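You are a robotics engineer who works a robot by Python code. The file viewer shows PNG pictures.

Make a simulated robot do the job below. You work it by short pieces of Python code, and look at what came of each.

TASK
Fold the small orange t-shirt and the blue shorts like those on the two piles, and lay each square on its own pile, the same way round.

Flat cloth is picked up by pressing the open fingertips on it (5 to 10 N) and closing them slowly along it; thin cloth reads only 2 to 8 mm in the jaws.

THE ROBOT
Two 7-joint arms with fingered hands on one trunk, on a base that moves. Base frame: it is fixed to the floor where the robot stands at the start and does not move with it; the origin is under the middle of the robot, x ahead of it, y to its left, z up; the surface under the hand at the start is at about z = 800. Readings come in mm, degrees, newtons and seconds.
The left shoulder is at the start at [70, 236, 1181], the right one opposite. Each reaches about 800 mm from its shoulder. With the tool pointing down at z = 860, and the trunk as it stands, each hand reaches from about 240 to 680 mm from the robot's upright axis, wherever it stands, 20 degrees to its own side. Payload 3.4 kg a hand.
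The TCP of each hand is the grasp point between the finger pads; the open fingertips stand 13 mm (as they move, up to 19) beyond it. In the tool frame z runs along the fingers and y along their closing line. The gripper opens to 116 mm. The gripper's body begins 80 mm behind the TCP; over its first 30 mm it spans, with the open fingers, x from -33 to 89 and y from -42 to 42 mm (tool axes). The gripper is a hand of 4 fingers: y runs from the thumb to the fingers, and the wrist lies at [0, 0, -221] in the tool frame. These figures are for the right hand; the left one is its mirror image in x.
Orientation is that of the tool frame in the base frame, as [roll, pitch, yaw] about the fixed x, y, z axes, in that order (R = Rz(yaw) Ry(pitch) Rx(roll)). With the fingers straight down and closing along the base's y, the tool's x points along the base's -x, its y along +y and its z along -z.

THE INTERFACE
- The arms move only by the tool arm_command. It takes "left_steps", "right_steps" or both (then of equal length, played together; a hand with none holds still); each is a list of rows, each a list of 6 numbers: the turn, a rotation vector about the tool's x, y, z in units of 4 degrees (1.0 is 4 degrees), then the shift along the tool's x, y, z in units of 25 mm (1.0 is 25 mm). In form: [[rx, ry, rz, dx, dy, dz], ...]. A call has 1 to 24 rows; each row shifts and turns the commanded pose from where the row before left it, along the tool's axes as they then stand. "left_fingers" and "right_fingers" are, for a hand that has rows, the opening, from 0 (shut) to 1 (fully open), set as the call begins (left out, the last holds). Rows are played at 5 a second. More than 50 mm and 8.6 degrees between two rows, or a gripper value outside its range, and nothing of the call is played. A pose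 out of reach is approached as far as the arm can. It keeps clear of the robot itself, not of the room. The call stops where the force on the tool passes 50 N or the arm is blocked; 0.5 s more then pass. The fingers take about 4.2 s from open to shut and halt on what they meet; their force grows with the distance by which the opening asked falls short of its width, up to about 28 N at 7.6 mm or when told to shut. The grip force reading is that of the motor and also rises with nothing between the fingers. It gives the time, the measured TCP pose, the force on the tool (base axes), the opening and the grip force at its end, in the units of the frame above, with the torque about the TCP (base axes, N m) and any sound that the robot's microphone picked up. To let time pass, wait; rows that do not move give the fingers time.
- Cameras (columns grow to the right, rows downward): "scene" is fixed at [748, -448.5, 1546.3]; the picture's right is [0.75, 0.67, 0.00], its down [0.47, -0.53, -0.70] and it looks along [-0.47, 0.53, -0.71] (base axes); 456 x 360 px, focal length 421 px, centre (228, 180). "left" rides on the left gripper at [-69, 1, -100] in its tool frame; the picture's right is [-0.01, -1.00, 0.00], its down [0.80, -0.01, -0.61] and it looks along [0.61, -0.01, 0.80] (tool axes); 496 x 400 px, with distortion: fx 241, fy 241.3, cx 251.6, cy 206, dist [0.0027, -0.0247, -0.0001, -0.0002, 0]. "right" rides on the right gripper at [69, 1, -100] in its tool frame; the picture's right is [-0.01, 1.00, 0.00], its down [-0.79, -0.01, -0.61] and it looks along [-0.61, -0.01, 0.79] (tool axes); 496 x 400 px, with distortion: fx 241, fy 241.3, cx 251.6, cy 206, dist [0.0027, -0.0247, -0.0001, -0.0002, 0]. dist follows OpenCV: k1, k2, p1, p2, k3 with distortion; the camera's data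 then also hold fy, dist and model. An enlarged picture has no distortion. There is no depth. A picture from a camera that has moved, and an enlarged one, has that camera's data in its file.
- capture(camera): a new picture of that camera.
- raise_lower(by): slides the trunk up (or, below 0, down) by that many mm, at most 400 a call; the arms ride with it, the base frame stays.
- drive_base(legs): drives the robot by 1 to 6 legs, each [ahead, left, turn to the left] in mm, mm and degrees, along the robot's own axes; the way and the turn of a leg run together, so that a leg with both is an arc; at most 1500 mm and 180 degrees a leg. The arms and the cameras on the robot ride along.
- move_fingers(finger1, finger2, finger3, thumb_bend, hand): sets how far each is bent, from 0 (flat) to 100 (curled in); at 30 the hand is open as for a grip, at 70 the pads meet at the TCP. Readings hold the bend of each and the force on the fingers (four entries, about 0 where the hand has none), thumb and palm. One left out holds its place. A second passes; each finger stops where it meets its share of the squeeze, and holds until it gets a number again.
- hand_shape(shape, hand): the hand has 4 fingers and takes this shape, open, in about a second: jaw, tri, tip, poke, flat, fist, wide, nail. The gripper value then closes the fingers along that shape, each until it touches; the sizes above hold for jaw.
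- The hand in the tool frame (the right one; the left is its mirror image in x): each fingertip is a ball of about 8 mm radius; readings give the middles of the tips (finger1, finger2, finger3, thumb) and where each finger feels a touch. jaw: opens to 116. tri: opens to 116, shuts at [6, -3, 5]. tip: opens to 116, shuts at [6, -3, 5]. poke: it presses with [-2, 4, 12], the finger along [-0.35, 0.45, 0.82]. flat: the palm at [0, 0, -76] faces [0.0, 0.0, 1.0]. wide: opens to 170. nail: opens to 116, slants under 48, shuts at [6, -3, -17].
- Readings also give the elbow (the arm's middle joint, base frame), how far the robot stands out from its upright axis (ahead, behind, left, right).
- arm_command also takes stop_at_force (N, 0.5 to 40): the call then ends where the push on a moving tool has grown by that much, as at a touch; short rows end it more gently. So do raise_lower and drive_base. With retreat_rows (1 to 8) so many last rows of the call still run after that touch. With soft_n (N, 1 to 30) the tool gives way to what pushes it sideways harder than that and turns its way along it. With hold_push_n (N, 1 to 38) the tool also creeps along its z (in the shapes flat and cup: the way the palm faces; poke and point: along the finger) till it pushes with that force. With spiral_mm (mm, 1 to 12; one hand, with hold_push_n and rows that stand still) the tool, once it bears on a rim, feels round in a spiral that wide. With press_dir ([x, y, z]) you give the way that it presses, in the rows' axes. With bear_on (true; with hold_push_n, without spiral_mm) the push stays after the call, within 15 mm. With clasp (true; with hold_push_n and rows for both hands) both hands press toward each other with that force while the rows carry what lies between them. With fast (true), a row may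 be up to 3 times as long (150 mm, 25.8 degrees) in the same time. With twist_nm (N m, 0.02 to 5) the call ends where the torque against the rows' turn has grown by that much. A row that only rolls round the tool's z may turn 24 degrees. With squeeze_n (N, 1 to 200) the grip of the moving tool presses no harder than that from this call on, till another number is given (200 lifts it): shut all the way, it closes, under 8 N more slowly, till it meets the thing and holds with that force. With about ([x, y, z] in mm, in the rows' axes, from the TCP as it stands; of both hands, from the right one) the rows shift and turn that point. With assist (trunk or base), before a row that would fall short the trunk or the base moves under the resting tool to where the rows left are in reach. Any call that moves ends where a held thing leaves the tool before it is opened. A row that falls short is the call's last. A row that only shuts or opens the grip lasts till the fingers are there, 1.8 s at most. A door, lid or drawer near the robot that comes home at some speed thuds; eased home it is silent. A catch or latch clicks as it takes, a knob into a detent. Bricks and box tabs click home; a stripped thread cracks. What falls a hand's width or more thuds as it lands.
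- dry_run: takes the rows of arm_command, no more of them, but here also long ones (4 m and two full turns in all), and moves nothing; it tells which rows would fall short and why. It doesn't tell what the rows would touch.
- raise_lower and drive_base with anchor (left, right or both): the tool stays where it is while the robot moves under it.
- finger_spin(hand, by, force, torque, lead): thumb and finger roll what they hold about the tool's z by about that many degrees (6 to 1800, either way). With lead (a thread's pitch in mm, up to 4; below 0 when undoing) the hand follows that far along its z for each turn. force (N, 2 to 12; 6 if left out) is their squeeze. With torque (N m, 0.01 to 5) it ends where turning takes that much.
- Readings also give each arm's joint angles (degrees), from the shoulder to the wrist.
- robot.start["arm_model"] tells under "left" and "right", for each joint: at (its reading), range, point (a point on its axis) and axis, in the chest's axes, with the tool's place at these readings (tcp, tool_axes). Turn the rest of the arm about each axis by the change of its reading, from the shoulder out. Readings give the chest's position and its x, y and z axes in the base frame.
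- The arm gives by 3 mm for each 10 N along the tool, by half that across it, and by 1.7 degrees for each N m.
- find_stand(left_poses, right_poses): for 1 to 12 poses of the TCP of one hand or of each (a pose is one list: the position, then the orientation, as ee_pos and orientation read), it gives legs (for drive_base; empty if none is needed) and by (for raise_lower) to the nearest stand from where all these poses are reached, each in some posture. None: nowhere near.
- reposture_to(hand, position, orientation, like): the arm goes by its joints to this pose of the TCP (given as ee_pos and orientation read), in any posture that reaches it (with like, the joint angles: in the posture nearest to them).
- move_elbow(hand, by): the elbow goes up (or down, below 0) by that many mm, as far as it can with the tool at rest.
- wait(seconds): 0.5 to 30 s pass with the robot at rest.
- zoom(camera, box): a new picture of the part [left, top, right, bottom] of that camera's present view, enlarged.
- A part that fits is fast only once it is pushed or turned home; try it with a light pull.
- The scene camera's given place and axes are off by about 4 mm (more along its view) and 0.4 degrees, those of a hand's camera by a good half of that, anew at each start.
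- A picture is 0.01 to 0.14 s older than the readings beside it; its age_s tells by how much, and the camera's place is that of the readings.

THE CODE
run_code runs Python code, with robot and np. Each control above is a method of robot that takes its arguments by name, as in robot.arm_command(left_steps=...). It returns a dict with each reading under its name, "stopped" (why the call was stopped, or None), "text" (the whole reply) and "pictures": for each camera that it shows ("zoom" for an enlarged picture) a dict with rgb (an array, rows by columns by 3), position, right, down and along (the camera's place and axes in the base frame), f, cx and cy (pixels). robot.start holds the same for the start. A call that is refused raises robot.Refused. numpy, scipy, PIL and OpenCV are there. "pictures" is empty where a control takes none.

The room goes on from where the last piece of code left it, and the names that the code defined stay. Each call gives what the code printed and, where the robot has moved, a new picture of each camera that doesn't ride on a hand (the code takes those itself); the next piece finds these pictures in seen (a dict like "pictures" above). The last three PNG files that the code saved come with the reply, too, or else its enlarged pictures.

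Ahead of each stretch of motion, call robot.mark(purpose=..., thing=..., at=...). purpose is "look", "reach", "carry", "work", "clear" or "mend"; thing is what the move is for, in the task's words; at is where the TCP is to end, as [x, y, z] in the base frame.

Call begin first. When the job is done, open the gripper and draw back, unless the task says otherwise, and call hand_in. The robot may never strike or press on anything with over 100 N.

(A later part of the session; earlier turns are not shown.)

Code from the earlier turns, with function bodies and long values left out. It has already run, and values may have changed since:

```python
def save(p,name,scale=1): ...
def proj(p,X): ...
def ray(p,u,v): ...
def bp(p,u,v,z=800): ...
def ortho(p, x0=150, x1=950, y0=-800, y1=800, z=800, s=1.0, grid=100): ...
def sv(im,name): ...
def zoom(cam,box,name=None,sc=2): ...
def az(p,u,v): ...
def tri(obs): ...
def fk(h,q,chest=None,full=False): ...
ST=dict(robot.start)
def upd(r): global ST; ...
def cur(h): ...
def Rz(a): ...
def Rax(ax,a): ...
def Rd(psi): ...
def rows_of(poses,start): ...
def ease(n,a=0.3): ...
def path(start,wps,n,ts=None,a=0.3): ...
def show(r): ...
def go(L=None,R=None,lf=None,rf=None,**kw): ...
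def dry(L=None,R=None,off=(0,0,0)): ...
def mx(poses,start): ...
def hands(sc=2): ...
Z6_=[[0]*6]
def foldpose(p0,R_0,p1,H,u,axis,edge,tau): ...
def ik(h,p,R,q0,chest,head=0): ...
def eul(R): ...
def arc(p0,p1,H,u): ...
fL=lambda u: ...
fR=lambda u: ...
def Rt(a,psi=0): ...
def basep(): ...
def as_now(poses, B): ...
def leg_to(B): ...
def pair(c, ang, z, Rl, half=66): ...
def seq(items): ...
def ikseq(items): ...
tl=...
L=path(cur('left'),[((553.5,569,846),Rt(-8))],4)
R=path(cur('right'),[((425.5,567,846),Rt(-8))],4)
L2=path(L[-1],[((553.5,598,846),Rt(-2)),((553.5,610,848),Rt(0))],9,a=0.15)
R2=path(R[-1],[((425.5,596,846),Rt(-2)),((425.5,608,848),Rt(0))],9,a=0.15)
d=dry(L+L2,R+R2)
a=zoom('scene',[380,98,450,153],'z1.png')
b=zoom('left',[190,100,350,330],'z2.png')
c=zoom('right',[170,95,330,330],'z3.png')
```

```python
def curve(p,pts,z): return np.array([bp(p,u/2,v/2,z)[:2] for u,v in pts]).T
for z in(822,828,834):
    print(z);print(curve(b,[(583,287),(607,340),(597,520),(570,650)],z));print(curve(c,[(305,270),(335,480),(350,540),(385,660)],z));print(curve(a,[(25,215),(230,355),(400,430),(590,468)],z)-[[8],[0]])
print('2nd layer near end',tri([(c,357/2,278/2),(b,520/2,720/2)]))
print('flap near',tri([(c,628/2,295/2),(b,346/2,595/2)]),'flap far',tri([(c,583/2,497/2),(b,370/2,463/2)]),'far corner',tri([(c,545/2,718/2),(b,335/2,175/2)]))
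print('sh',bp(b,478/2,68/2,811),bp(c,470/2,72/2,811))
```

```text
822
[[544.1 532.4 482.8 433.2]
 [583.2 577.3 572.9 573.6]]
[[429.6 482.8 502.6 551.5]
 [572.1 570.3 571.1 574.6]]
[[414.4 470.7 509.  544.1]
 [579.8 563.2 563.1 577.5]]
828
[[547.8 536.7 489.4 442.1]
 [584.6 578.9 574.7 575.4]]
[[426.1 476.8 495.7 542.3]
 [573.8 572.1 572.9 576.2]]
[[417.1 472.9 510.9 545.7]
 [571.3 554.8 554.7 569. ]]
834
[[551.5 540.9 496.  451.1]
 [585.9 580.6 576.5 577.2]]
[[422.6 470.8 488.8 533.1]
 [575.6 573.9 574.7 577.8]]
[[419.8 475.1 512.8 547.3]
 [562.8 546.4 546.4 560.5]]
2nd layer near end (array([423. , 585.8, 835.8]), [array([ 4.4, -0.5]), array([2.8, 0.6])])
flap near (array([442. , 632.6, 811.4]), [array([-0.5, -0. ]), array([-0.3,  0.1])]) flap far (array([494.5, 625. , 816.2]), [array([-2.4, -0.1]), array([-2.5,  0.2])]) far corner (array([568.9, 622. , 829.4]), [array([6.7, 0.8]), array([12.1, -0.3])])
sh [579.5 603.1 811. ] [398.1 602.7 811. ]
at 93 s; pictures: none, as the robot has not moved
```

```python
robot.mark(purpose='mend',thing='orange t-shirt: curled hem',at=[553,635,835])
def back(h,x): return path(cur(h),[((x,600,860),Rt(3)),((x,568,860),Rt(10)),((x,558,848),Rt(12)),((x,562,835.5),Rt(12))],10)
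L=back('left',552);R=back('right',426)
d=dry(L,R)
if 'every row' in d['text']:
    r=go(L,R,lf=24/116,rf=24/116)
    x,y,h,_=basep()
    r=show(robot.drive_base(legs=[leg_to((x,y+72,h))]))
    P3=hands();c=zoom('scene',[320,70,456,200],'z3.png')
```

```text
every row is in reach
t 95.6 stopped None base [39.2, 509.1, -12.5] chest [40.9, 504.9, 1081.9]
  left [551.8, 561.9, 835.8] [167.7, 0.0, 180.0] F [-1.5, 0.1, 0.2] w 24.9 gf 0.1 q [102.4, 30.9, -111.0, 91.8, -83.8, 87.0, -19.3]
  right [426.2, 562.1, 835.7] [167.9, 0.2, 179.9] F [0.1, 0.1, -0.1] w 23.6 gf 0.0 q [96.1, -0.6, -100.5, 90.1, -81.3, 67.6, 166.4]
   > left joints allow a turn about the tool's z of: [150.0, -190.0]
   > right joints allow a turn about the tool's z of: [30.0, -330.0]
t 97.1 stopped None base [36.4, 576.0, -12.4] chest [41.2, 579.0, 1081.9]
  left [552.1, 635.9, 835.9] [167.8, 0.0, 180.0] F [-1.1, -0.7, -1.1] w 25.0 gf 0.1 q [102.4, 31.0, -111.0, 91.8, -83.8, 86.9, -19.3]
  right [426.3, 636.6, 835.1] [168.0, 0.2, 179.9] F [-0.2, 0.5, -1.2] w 23.8 gf 0.0 q [96.1, -0.7, -100.6, 90.0, -81.3, 67.5, 166.4]
at 98 s; pictures: scene, left.png, right.png, z3.png
```

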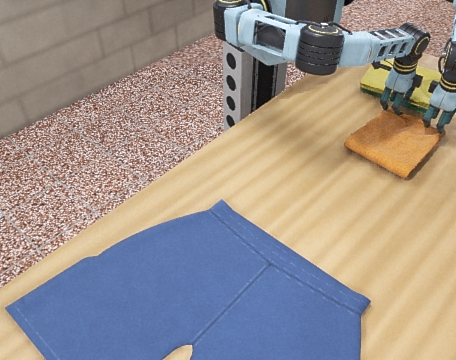

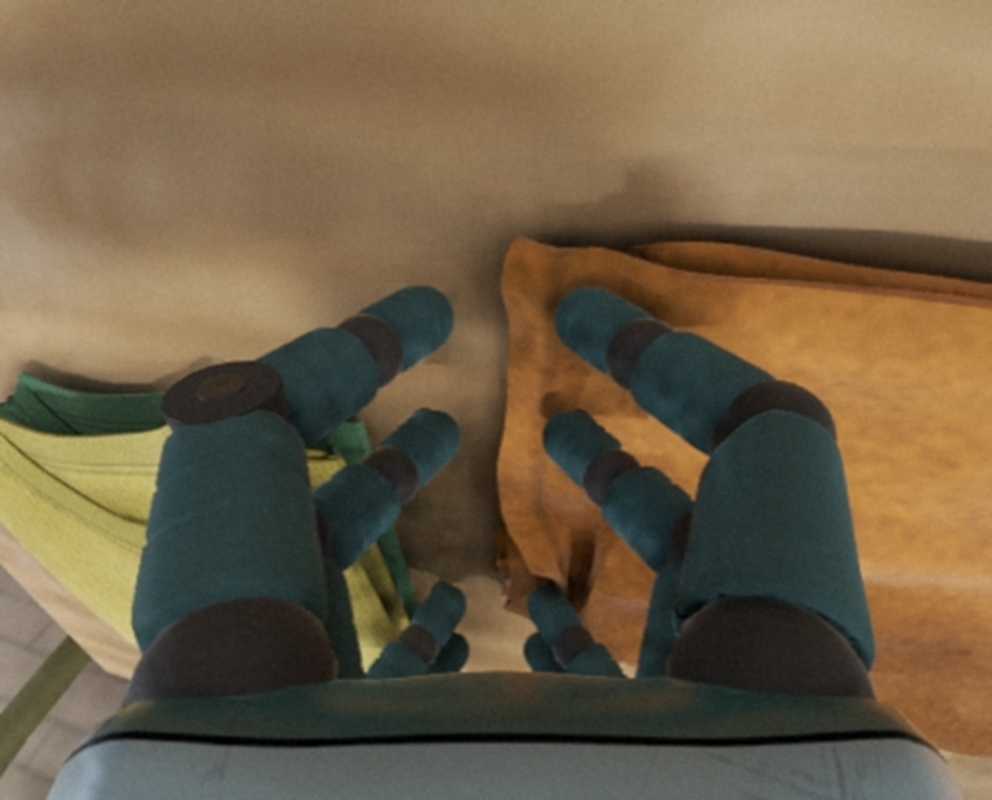

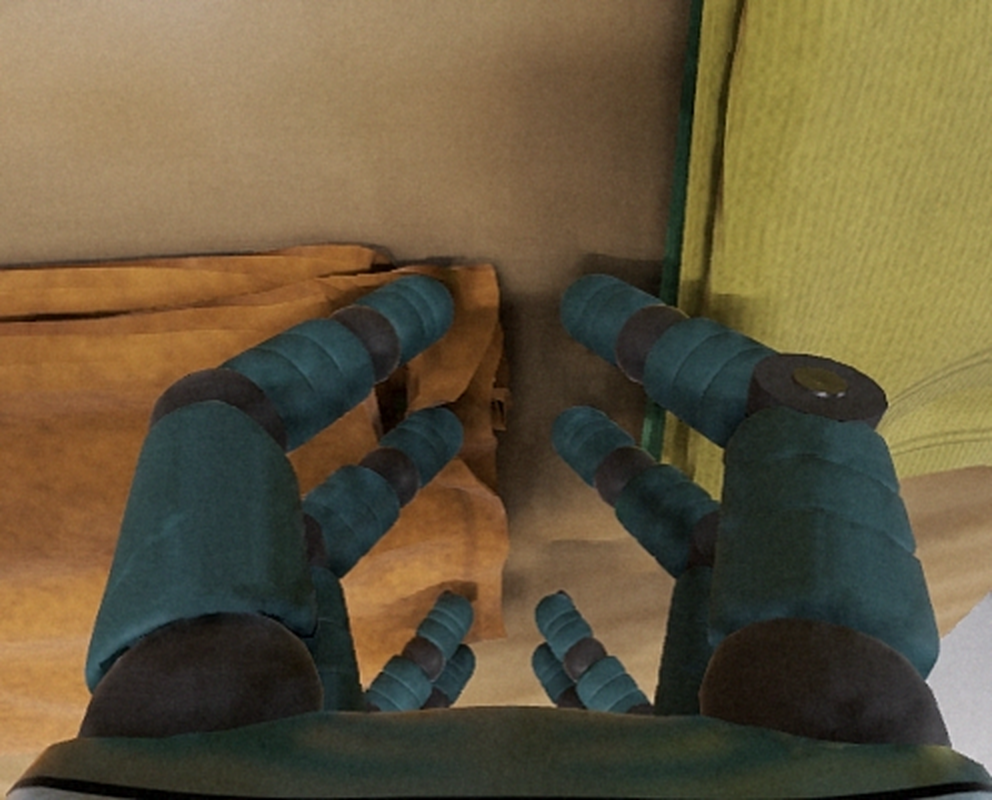

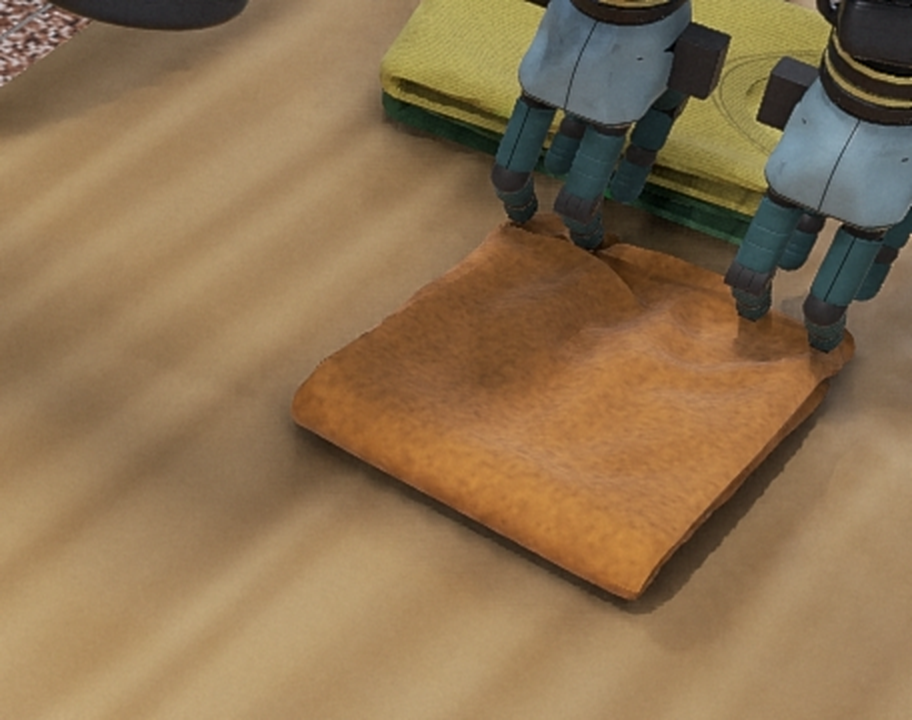

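```python
print('hem',curve(P3['left'],[(520,238),(500,450)],815),curve(P3['right'],[(495,265),(500,500)],815))
print('sh',curve(P3['left'],[(640,245)],810),curve(P3['right'],[(372,250)],810))
print('fold scene',curve(c,[(293,412),(635,600)],808))
sv(ortho(c,360,620,340,700,z=815,s=2.5,grid=20),'z1.png')
a=zoom('left',[230,90,496,300],'z2.png');b=zoom('right',[0,90,270,305],'z3.png')
```

```text
hem [[583.7 512.6]
 [636.7 641.4]] [[402.3 490.6]
 [638.1 638. ]]
sh [[582.7]
 [607.4]] [[397.6]
 [608. ]]
fold scene [[404.1 585.8]
 [408.2 396.7]]
at 102 s; pictures: z1.png, z2.png, z3.png
```

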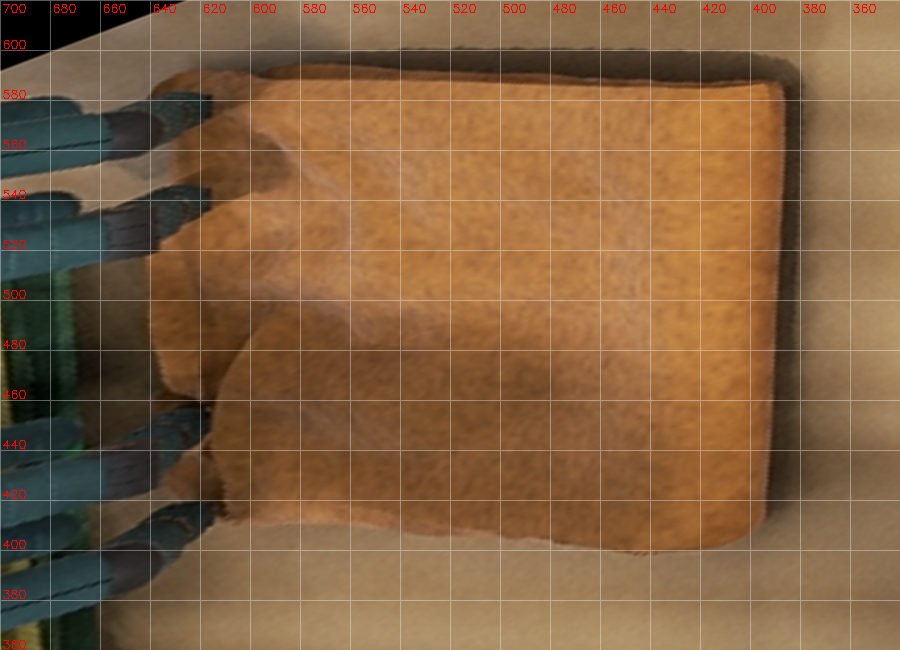

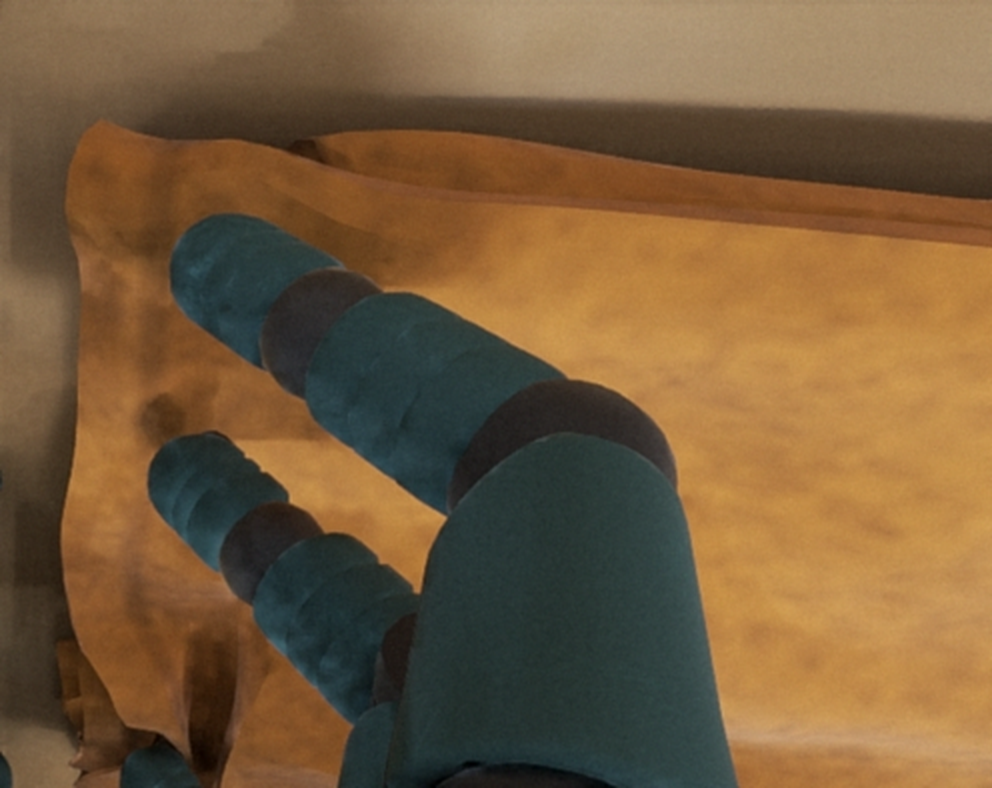

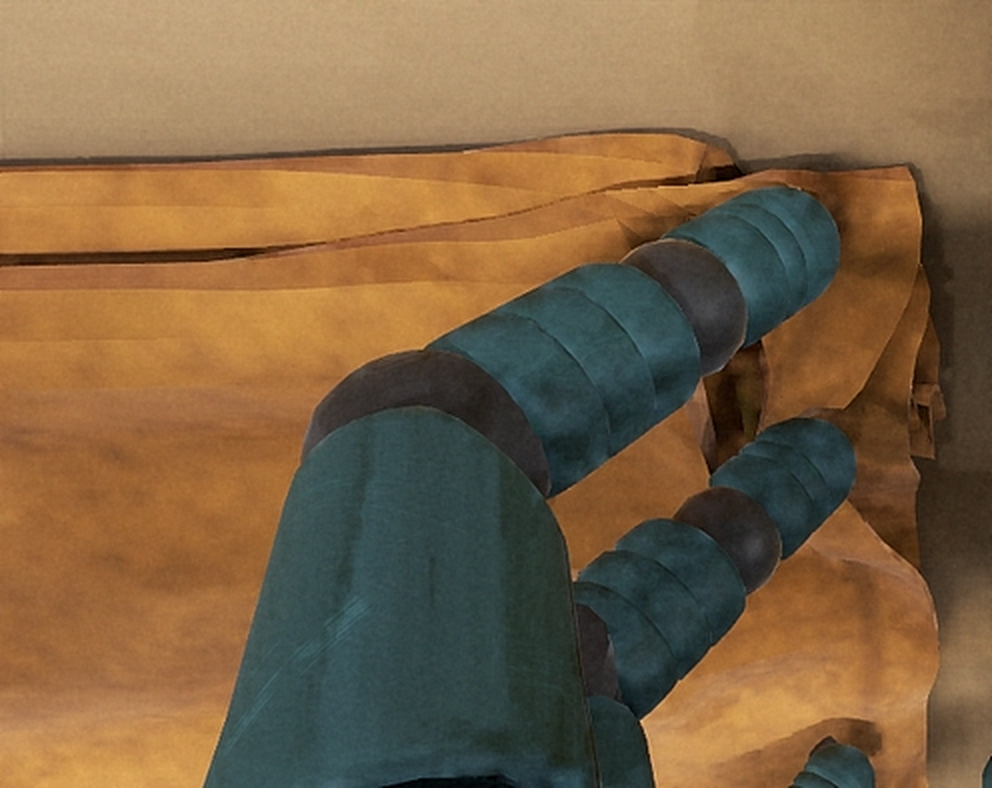

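```python
def Rt2(a,psi): return Rd(psi)*Rax((1,0,0),-a)   # tilt about the tool's own x; a>0 lowers the tool's -y side
print(Rt2(5,0).apply([0,0,100]),Rt(5).apply([0,0,100]))
robot.mark(purpose='reach',thing='orange t-shirt: folded pack',at=[581,608,817])
gl=np.array([581,608.]);gr=np.array([399,606.])
L=path(cur('left'),[((556,632,858),Rt2(8,0)),((575,613,862),Rt2(-2,-3)),((*gl,845),Rt2(-5.5,-4))],10)
R=path(cur('right'),[((422,632,858),Rt2(8,0)),((405,611,862),Rt2(-2,4)),((*gr,845),Rt2(-5.5,6))],10)
d=dry(L+[((581,608,817),Rt2(-5.5,-4)),((579,580,817),Rt2(-15,-4))],R+[((399,606,817),Rt2(-5.5,6)),((402,578,817),Rt2(-15,6))])
if 'every row' in d['text']:
    r=go(L,R,lf=64/116,rf=64/116)
    P3=hands();c=zoom('scene',[320,70,456,200],'z3.png')
```

```text
[  0.    8.7 -99.6] [  0.    8.7 -99.6]
every row is in reach
t 104.9 stopped None base [36.4, 576.1, -12.4] chest [41.1, 578.0, 1081.9]
  left [580.5, 607.2, 844.9] [-174.6, -0.2, 175.9] F [0.5, 0.2, 0.6] w 63.0 gf 0.0 q [98.5, 37.0, -104.1, 88.5, -80.0, 76.7, -32.1]
  right [398.5, 604.9, 845.0] [-174.7, 0.1, -174.2] F [-0.5, 0.3, -0.2] w 63.8 gf 0.0 q [102.6, -7.1, -102.7, 90.5, -78.7, 81.0, 166.7]
   > left joints allow a turn about the tool's z of: [140.0, -220.0]
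   > right joints allow a turn about the tool's z of: [10.0, -330.0]
at 105 s; pictures: scene, left.png, right.png, z3.png
```

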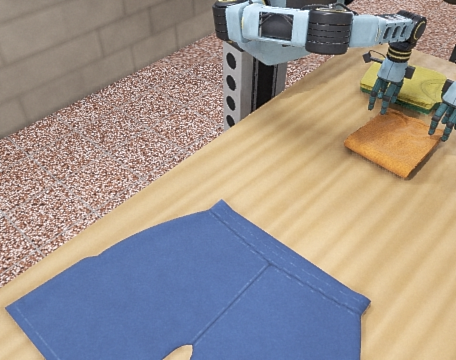

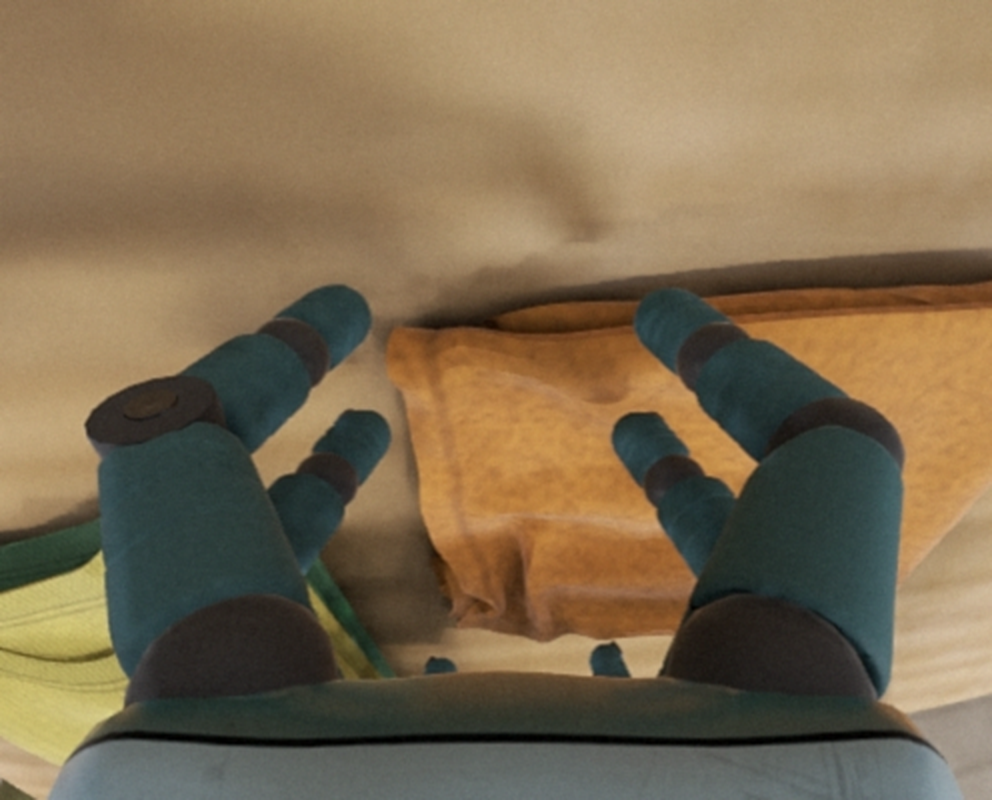

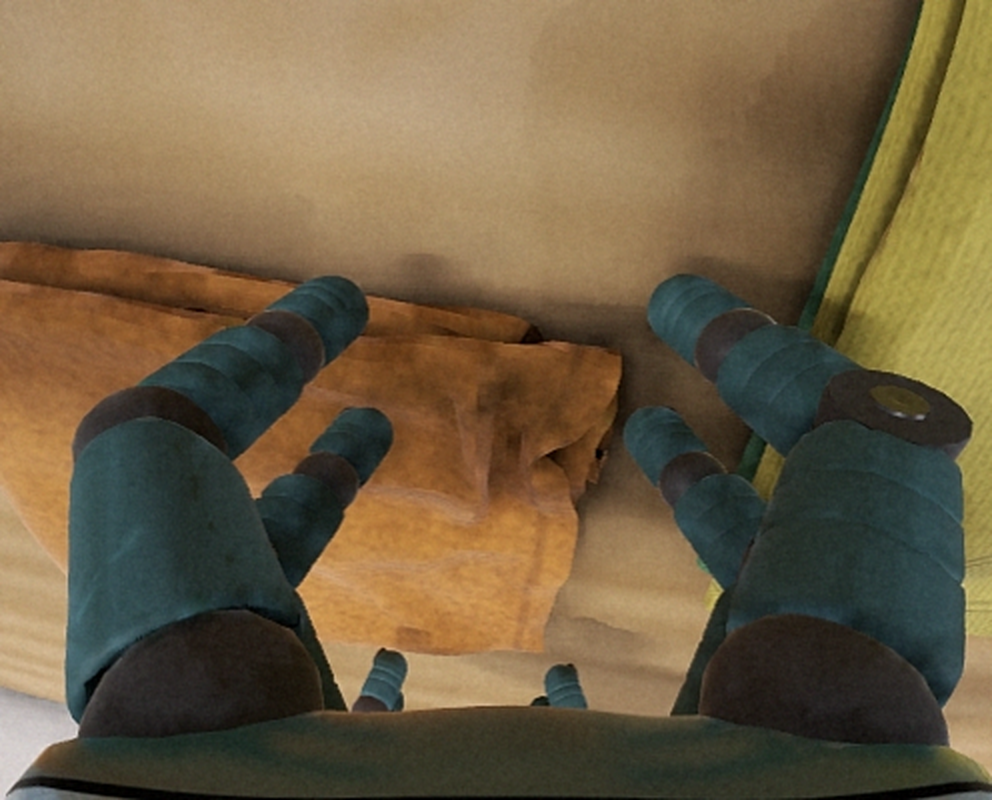

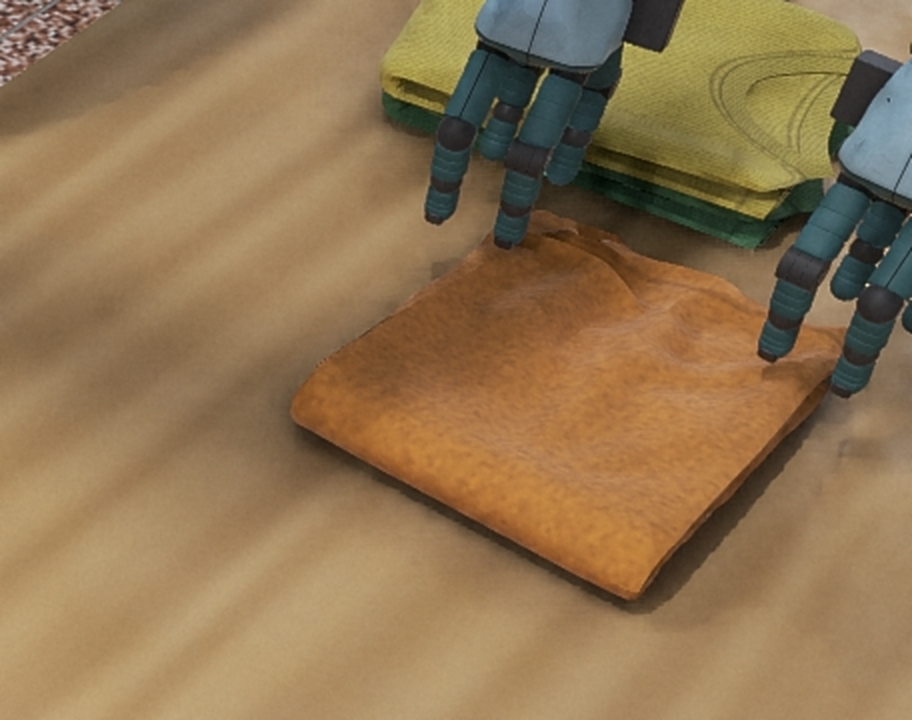

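```python
L=path(cur('left'),[((580,608,821),Rt2(-5.5,-4))],4);R=path(cur('right'),[((401,607,821),Rt2(-5.5,6))],4)
r=go(L,R)
r=show(robot.arm_command(left_steps=Z6_*3,right_steps=Z6_*3,hold_push_n=8))
P3=hands()
```

```text
t 106.4 stopped None base [36.4, 576.1, -12.4] chest [41.0, 578.0, 1081.9]
  left [580.3, 607.7, 820.9] [-174.6, -0.2, 175.9] F [0.0, -0.3, 1.4] w 63.1 gf 0.2 q [96.1, 36.7, -105.1, 88.1, -81.7, 74.2, -32.1]
  right [401.4, 607.0, 821.2] [-174.6, -0.1, -173.8] F [-0.4, 0.0, 1.6] w 63.8 gf 0.0 q [100.3, -8.6, -105.1, 88.7, -80.4, 79.1, 165.9]
   > left joints allow a turn about the tool's z of: [140.0, -210.0]
   > right joints allow a turn about the tool's z of: [10.0, -330.0]
t 107.7 stopped None base [36.4, 576.1, -12.4] chest [40.7, 578.0, 1081.9]
  left [580.0, 607.3, 817.0] [-174.5, -0.2, 175.9] F [-0.2, -0.5, 2.7] w 63.0 gf 0.0 q [95.6, 36.6, -105.2, 88.0, -82.0, 73.7, -32.1]
  right [401.5, 606.4, 818.0] [-174.5, -0.1, -173.8] F [-0.4, 0.3, 1.4] w 63.8 gf 0.0 q [100.0, -8.6, -105.5, 88.6, -80.7, 78.8, 166.0]
   > left joints allow a turn about the tool's z of: [140.0, -210.0]
   > right joints allow a turn about the tool's z of: [10.0, -330.0]
at 108 s; pictures: scene, left.png, right.png
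```

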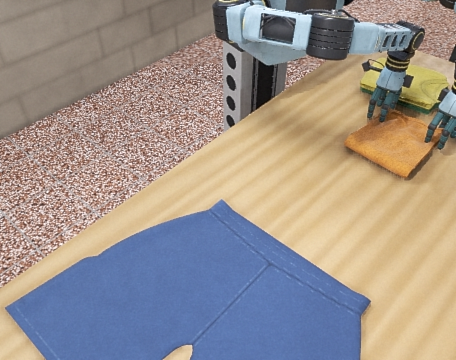

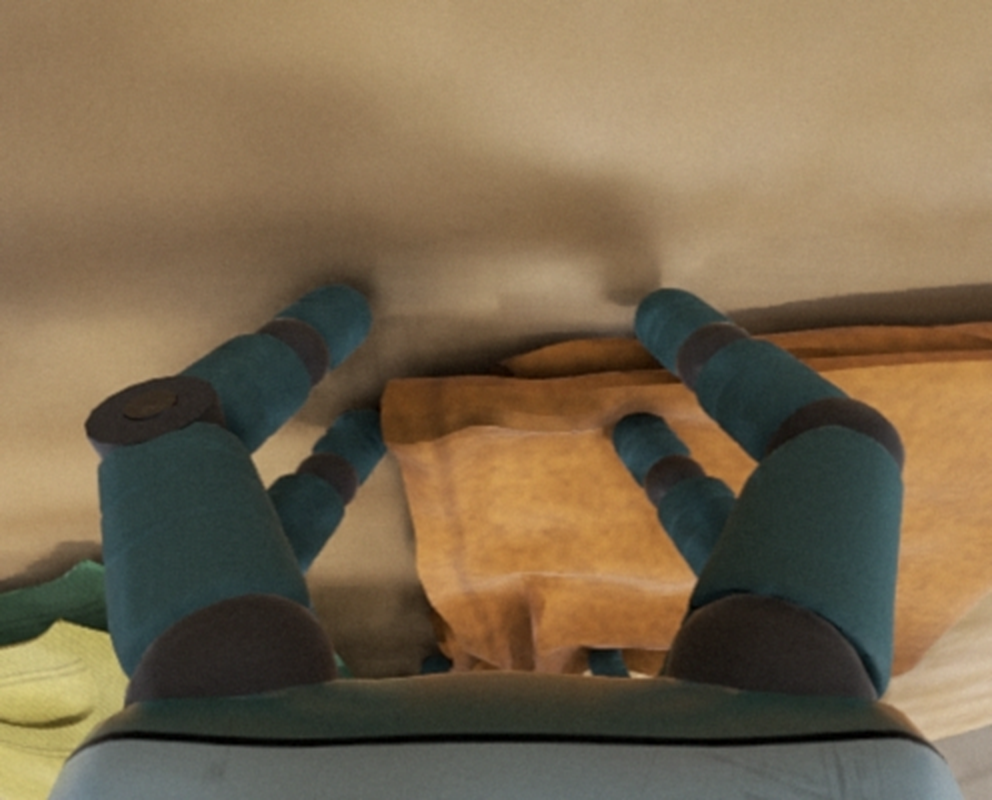

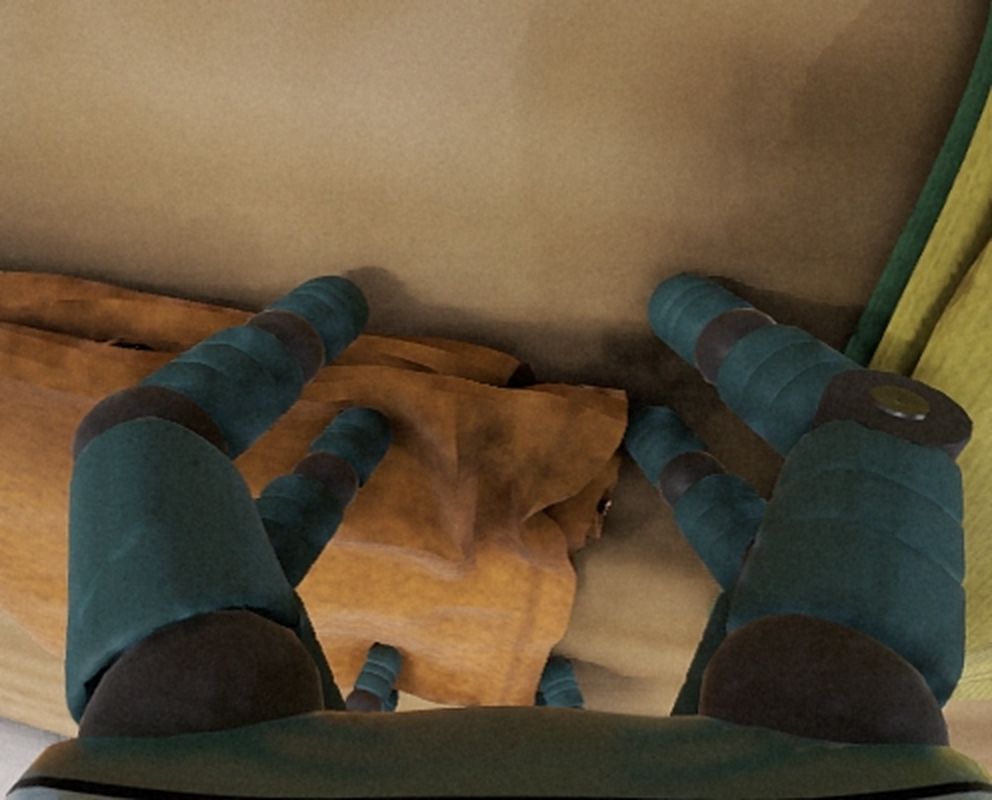

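```python
rows=[[-0.5/4,0,0,0,0,0]]*2+Z6_*3
r=show(robot.arm_command(left_steps=rows,right_steps=rows,hold_push_n=8))
print(r['left_moment'],r['right_moment'],r['left_fingertips'],r['right_fingertips'])
for h in('left','right'):
    p,Q=cur(h);print(Q.apply(r[h+'_fingertips'])+p)
```

```text
t 111.8 stopped None base [36.4, 576.1, -12.4] chest [39.6, 578.0, 1082.0]
  left [580.4, 607.1, 816.4] [-175.4, 0.0, 176.1] F [-0.5, 0.4, 8.1] w 63.4 gf 0.1 q [95.7, 35.8, -105.5, 87.4, -82.4, 74.2, -31.6]
  right [401.0, 606.4, 816.6] [-175.3, 0.1, -173.8] F [0.9, 0.3, 7.0] w 64.0 gf 0.0 q [99.7, -8.0, -105.6, 89.1, -81.1, 78.0, 165.9]
   > left joints allow a turn about the tool's z of: [140.0, -200.0]
   > right joints allow a turn about the tool's z of: [10.0, -330.0]
[0.03, 0.08, -0.03] [-0.1, -0.06, -0.01] [[-18.3, 39.8, 5.3], [18.9, 39.0, 5.1], [18.9, -40.0, 4.3], [-19.7, -40.0, 3.3]] [[19.0, 39.8, 3.5], [-19.0, 39.8, 5.0], [-19.7, -39.4, 4.9], [18.5, -39.9, 5.7]]
[[601.3 645.  807.9]
 [564.2 646.8 808.2]
 [558.8 568.3 815.3]
 [597.3 565.7 816.3]]
[[377.9 643.5 809.8]
 [415.7 647.5 808.4]
 [424.9 569.1 815. ]
 [387.  564.4 814.2]]
at 112 s; pictures: scene
```

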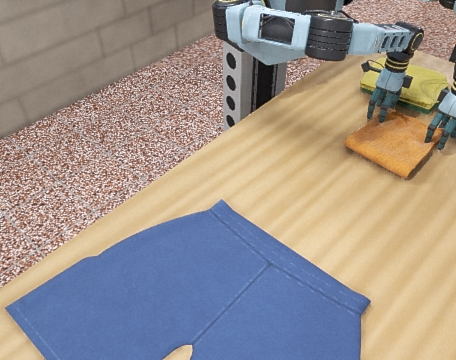

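```python
def scoop(h,sgn,w0,dz,wend=10,n_extra=3,maxt=13,follow=1.0):
    # sgn=+1: the outer fingers are on the tool's +y side. Rows keep the inner tips in place and the outer tips dz lower.
    p,Q=cur(h);y=Q.apply([0,1,0]);t0=np.degrees(np.arcsin(-y[2]*sgn));yh=np.array([y[0],y[1],0]);yh/=np.linalg.norm(yh)
    n=int(np.ceil((w0-wend)/5.5));out=[]
    for k in range(1,n+1):
        w=w0-(w0-wend)*k/n;t=min(maxt,np.degrees(np.arcsin(dz/(w+16))))
        out.append((p-sgn*yh*(w0-w)/2*follow,Q*Rax((1,0,0),sgn*max(0,t-t0))))
    return out+[out[-1]]*n_extra
L=scoop('left',1,64,6.3);R=scoop('right',1,64,6.3)
print(L[-1][0],L[-1][1].apply([0,100,0]),len(L))
robot.mark(purpose='work',thing='orange t-shirt: pinch folded pack',at=[578,580,817])
r=go(L,R,lf=0,rf=0,hold_push_n=8)
print(r['left_fingertips'],r['right_fingertips'])
P3=hands();c=zoom('scene',[370,85,456,165],'z3.png')
```

```text
[578.6 580.2 816.4] [  6.6  97.2 -22.5] 13
t 115.0 stopped None base [36.4, 576.1, -12.4] chest [39.6, 578.7, 1081.7]
  left [578.3, 582.0, 820.6] [-167.7, 0.0, 175.9] F [1.1, -0.5, 0.9] w 4.8 gf 27.8 q [93.4, 37.0, -102.3, 87.8, -80.2, 69.5, -33.1]
  right [404.1, 581.0, 820.4] [-167.9, 0.2, -173.6] F [-0.1, 0.6, 1.7] w 5.2 gf 27.3 q [102.0, -9.0, -107.4, 88.8, -80.5, 82.9, 165.8]
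   > left joints allow a turn about the tool's z of: [140.0, -210.0]
   > right joints allow a turn about the tool's z of: [10.0, -330.0]
[[-18.6, 6.7, 7.3], [19.4, 33.9, 3.4], [19.5, -19.2, 1.9], [-19.1, -3.0, 5.8]] [[19.2, 6.7, 6.1], [-19.7, 34.8, 4.4], [-18.7, -15.9, 2.2], [18.1, -4.6, 6.5]]
at 116 s; pictures: scene, left.png, right.png, z3.png
```

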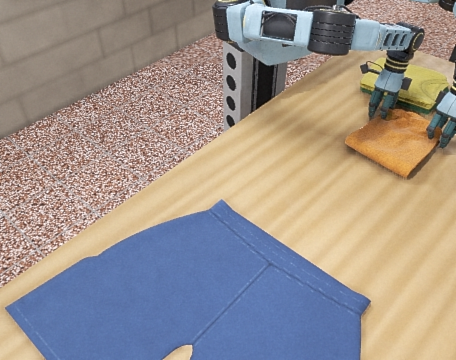

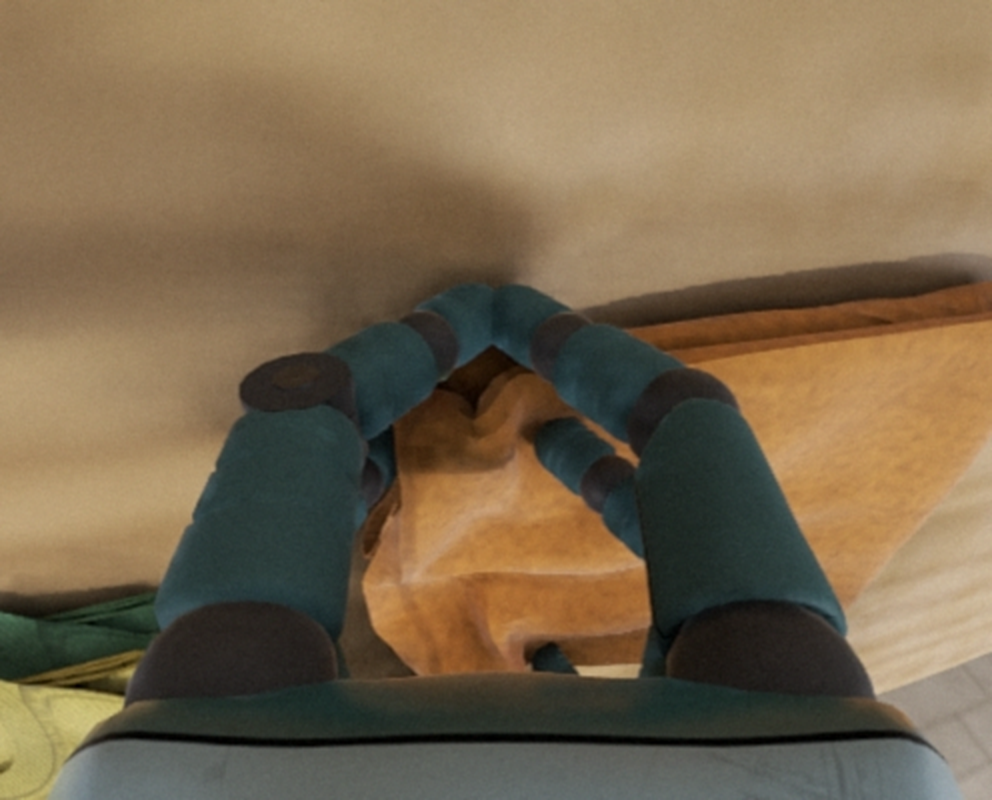

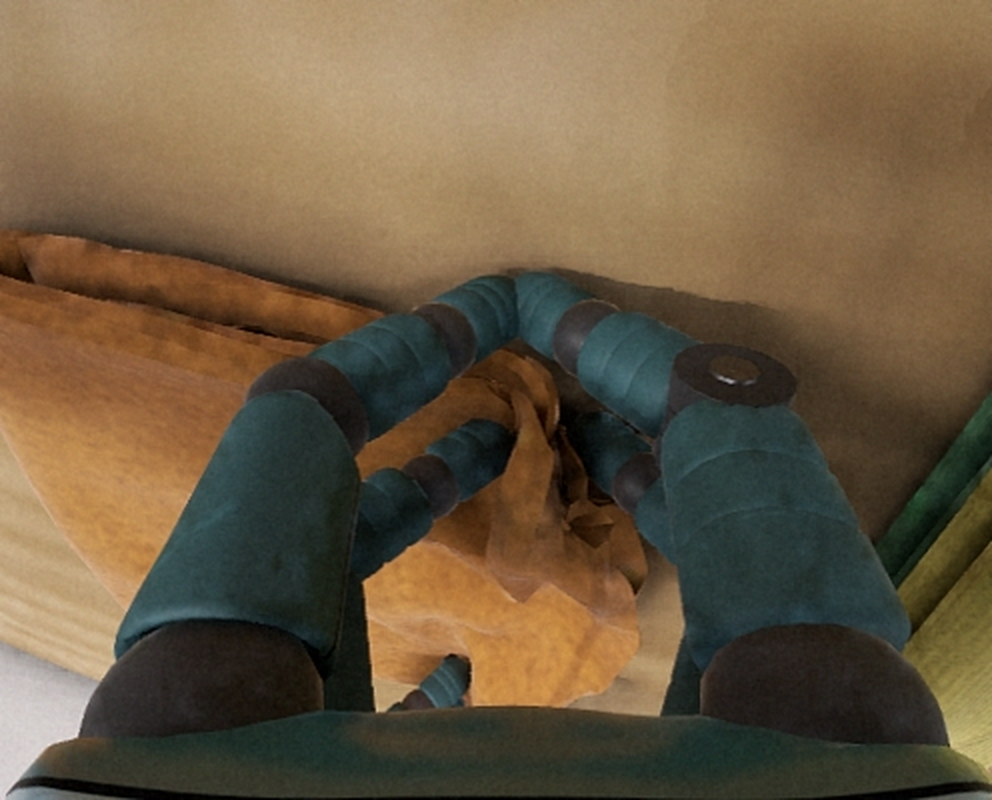

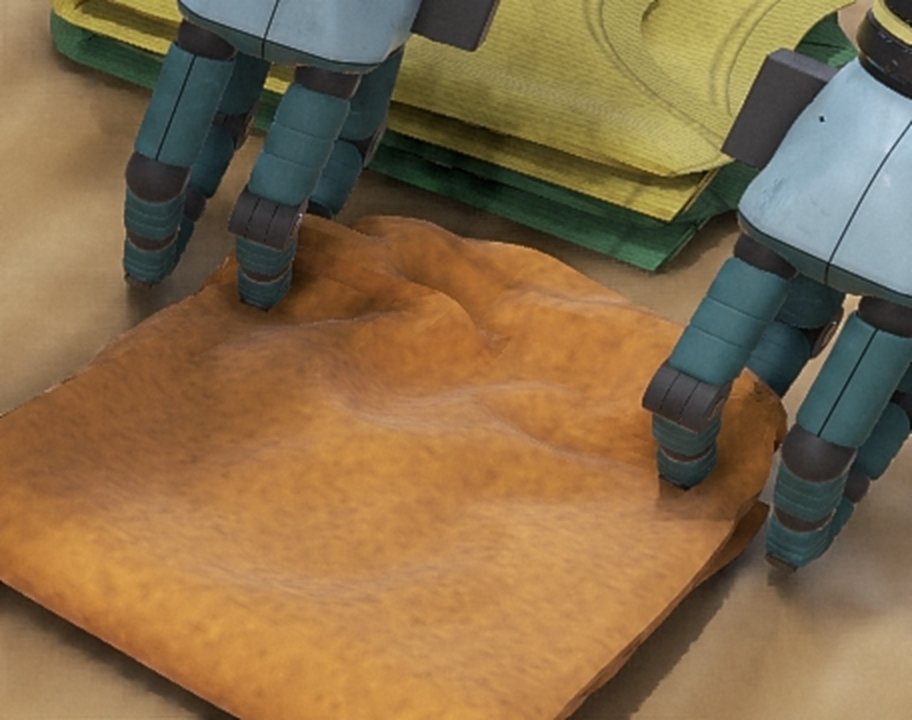

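```python
print(r['text'])
a=zoom('left',[165,150,335,300],'z1.png');b=zoom('right',[190,150,360,310],'z2.png')
for h in('left','right'):
    p,Q=cur(h);print(Q.apply(r[h+'_fingertips'])+p)
```

```text
time: 115.0
left_ee_pos: [578.3, 582.0, 820.6]
left_orientation: [-167.7, 0.0, 175.9]
left_wrist_force: [1.1, -0.5, 0.9]
left_mean force: [0.13, 2.73, 10.26]
left_moment: [0.1, 0.16, -0.07]
left_gripper_width: 4.8
left_finger_force: 27.8
left_shape: jaw
left_bend: [70.0, 52.0, 63.0, 70.0]
left_finger forces: [0.1, 0.1, 0.1, 0.0, 0.1, 0.0]
left_fingertips: [[-18.6, 6.7, 7.3], [19.4, 33.9, 3.4], [19.5, -19.2, 1.9], [-19.1, -3.0, 5.8]]
left_joint angles: [93.4, 37.0, -102.3, 87.8, -80.2, 69.5, -33.1]
left_elbow: [417.0, 881.0, 1090.0]
right_ee_pos: [404.1, 581.0, 820.4]
right_orientation: [-167.9, 0.2, -173.6]
right_wrist_force: [-0.1, 0.6, 1.7]
right_mean force: [-0.33, 3.24, 9.92]
right_moment: [0.08, -0.02, 0.01]
right_gripper_width: 5.2
right_finger_force: 27.3
right_shape: jaw
right_bend: [70.0, 51.0, 65.0, 70.0]
right_finger forces: [0.1, 0.8, 0.0, 0.1, 0.0, 0.0]
right_fingertips: [[19.2, 6.7, 6.1], [-19.7, 34.8, 4.4], [-18.7, -15.9, 2.2], [18.1, -4.6, 6.5]]
right_touch: [-, [-17.8, 36.9, 12.9], -, -]
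right_joint angles: [102.0, -9.0, -107.4, 88.8, -80.5, 82.9, 165.8]
right_elbow: [326.0, 343.0, 1128.0]
left joints allow a turn about the tool's z of: [140.0, -210.0]
right joints allow a turn about the tool's z of: [10.0, -330.0]
trunk travel left (down, up): [-589.0, 351.0]
robot x, y, heading: [36.4, 576.1, -12.4]
stands out: [620.0, 260.0, 450.0, 300.0]
chest position: [39.6, 578.7, 1081.7]
chest axes: [[0.9763, -0.2163, -0.0015], [0.2163, 0.9763, -0.0015], [0.0018, 0.0012, 1.0]]
[[597.2 585.6 812. ]
 [561.3 615.7 810.1]
 [557.5 564.3 822.8]
 [597.1 576.5 815.6]]
[[384.5 584.1 813. ]
 [420.  616.1 808.9]
 [424.5 567.2 821.6]
 [386.8 573.2 814.9]]
at 116 s; pictures: z1.png, z2.png
```

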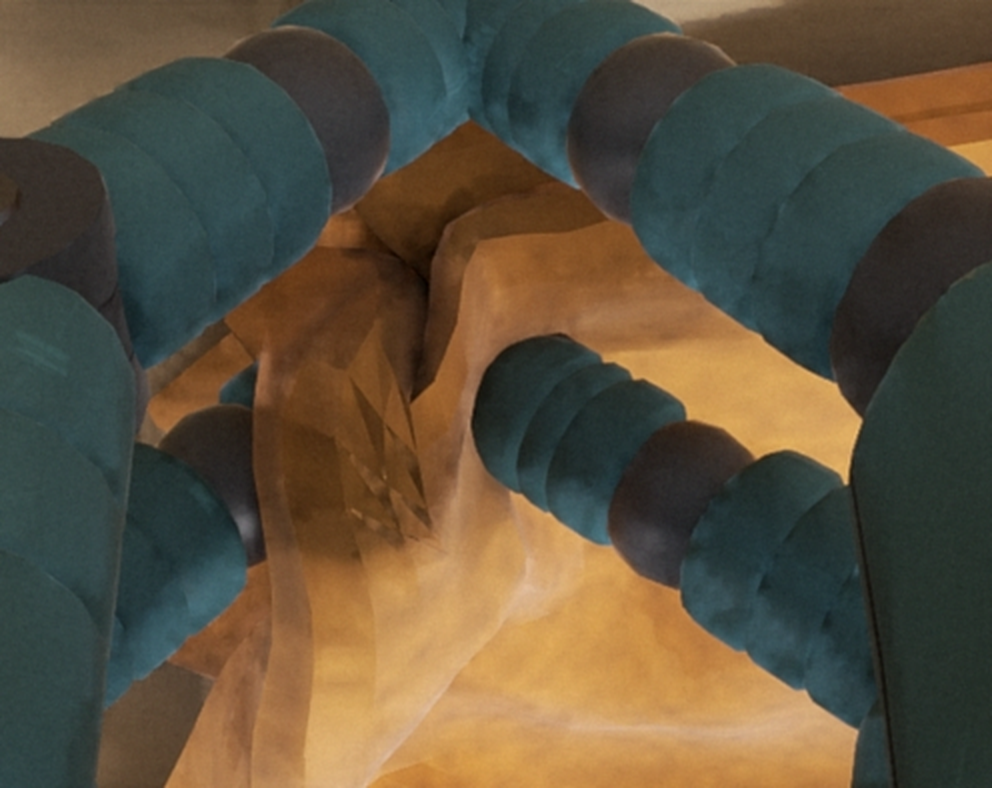

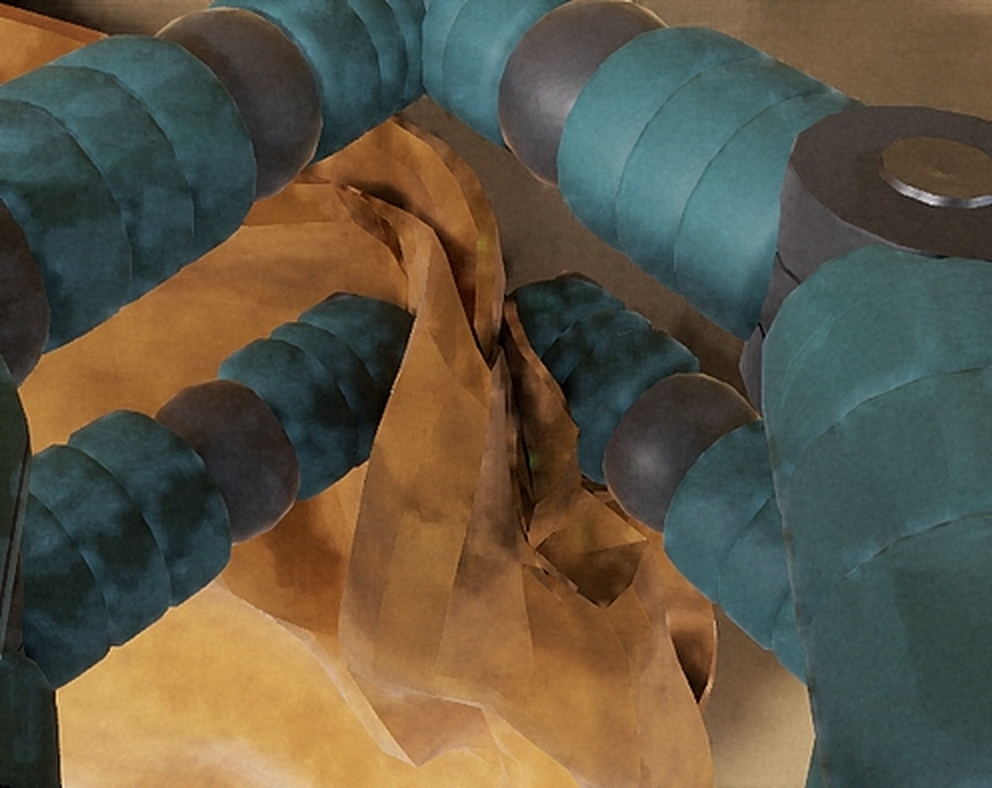

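```python
def tips(h):
    p,Q=cur(h);return Q.apply(ST[h+'_fingertips'])+p
for h in('right','left'):
    r=upd(robot.move_fingers(finger2=59,hand=h))
    print(h,r['stopped'],r[h+'_bend'],r[h+'_wrist_force'],r[h+'_finger forces'],r[h+'_finger_force'],r[h+'_ee_pos']);print(tips(h))
a=zoom('left',[165,150,335,300],'z1.png');b=zoom('right',[190,150,360,310],'z2.png')
```

```text
right None [70.0, 57.0, 82.0, 70.0] [-0.3, 1.0, 5.0] [0.0, 4.3, 0.0, 0.1, 0.0, 0.0] 2.5 [404.3, 581.0, 820.5]
[[384.4 583.1 812.9]
 [419.9 607.7 810.3]
 [422.3 594.9 827.2]
 [386.1 574.9 816.3]]
left None [70.0, 59.0, 80.0, 70.0] [0.7, -0.8, 3.7] [0.1, 0.1, 0.1, 0.1, 0.0, 0.0] 0.0 [578.6, 580.7, 820.5]
[[599.  585.1 813.2]
 [560.9 604.4 811. ]
 [560.1 590.4 828.1]
 [597.6 576.2 816. ]]
at 119 s; pictures: scene, z1.png, z2.png
```

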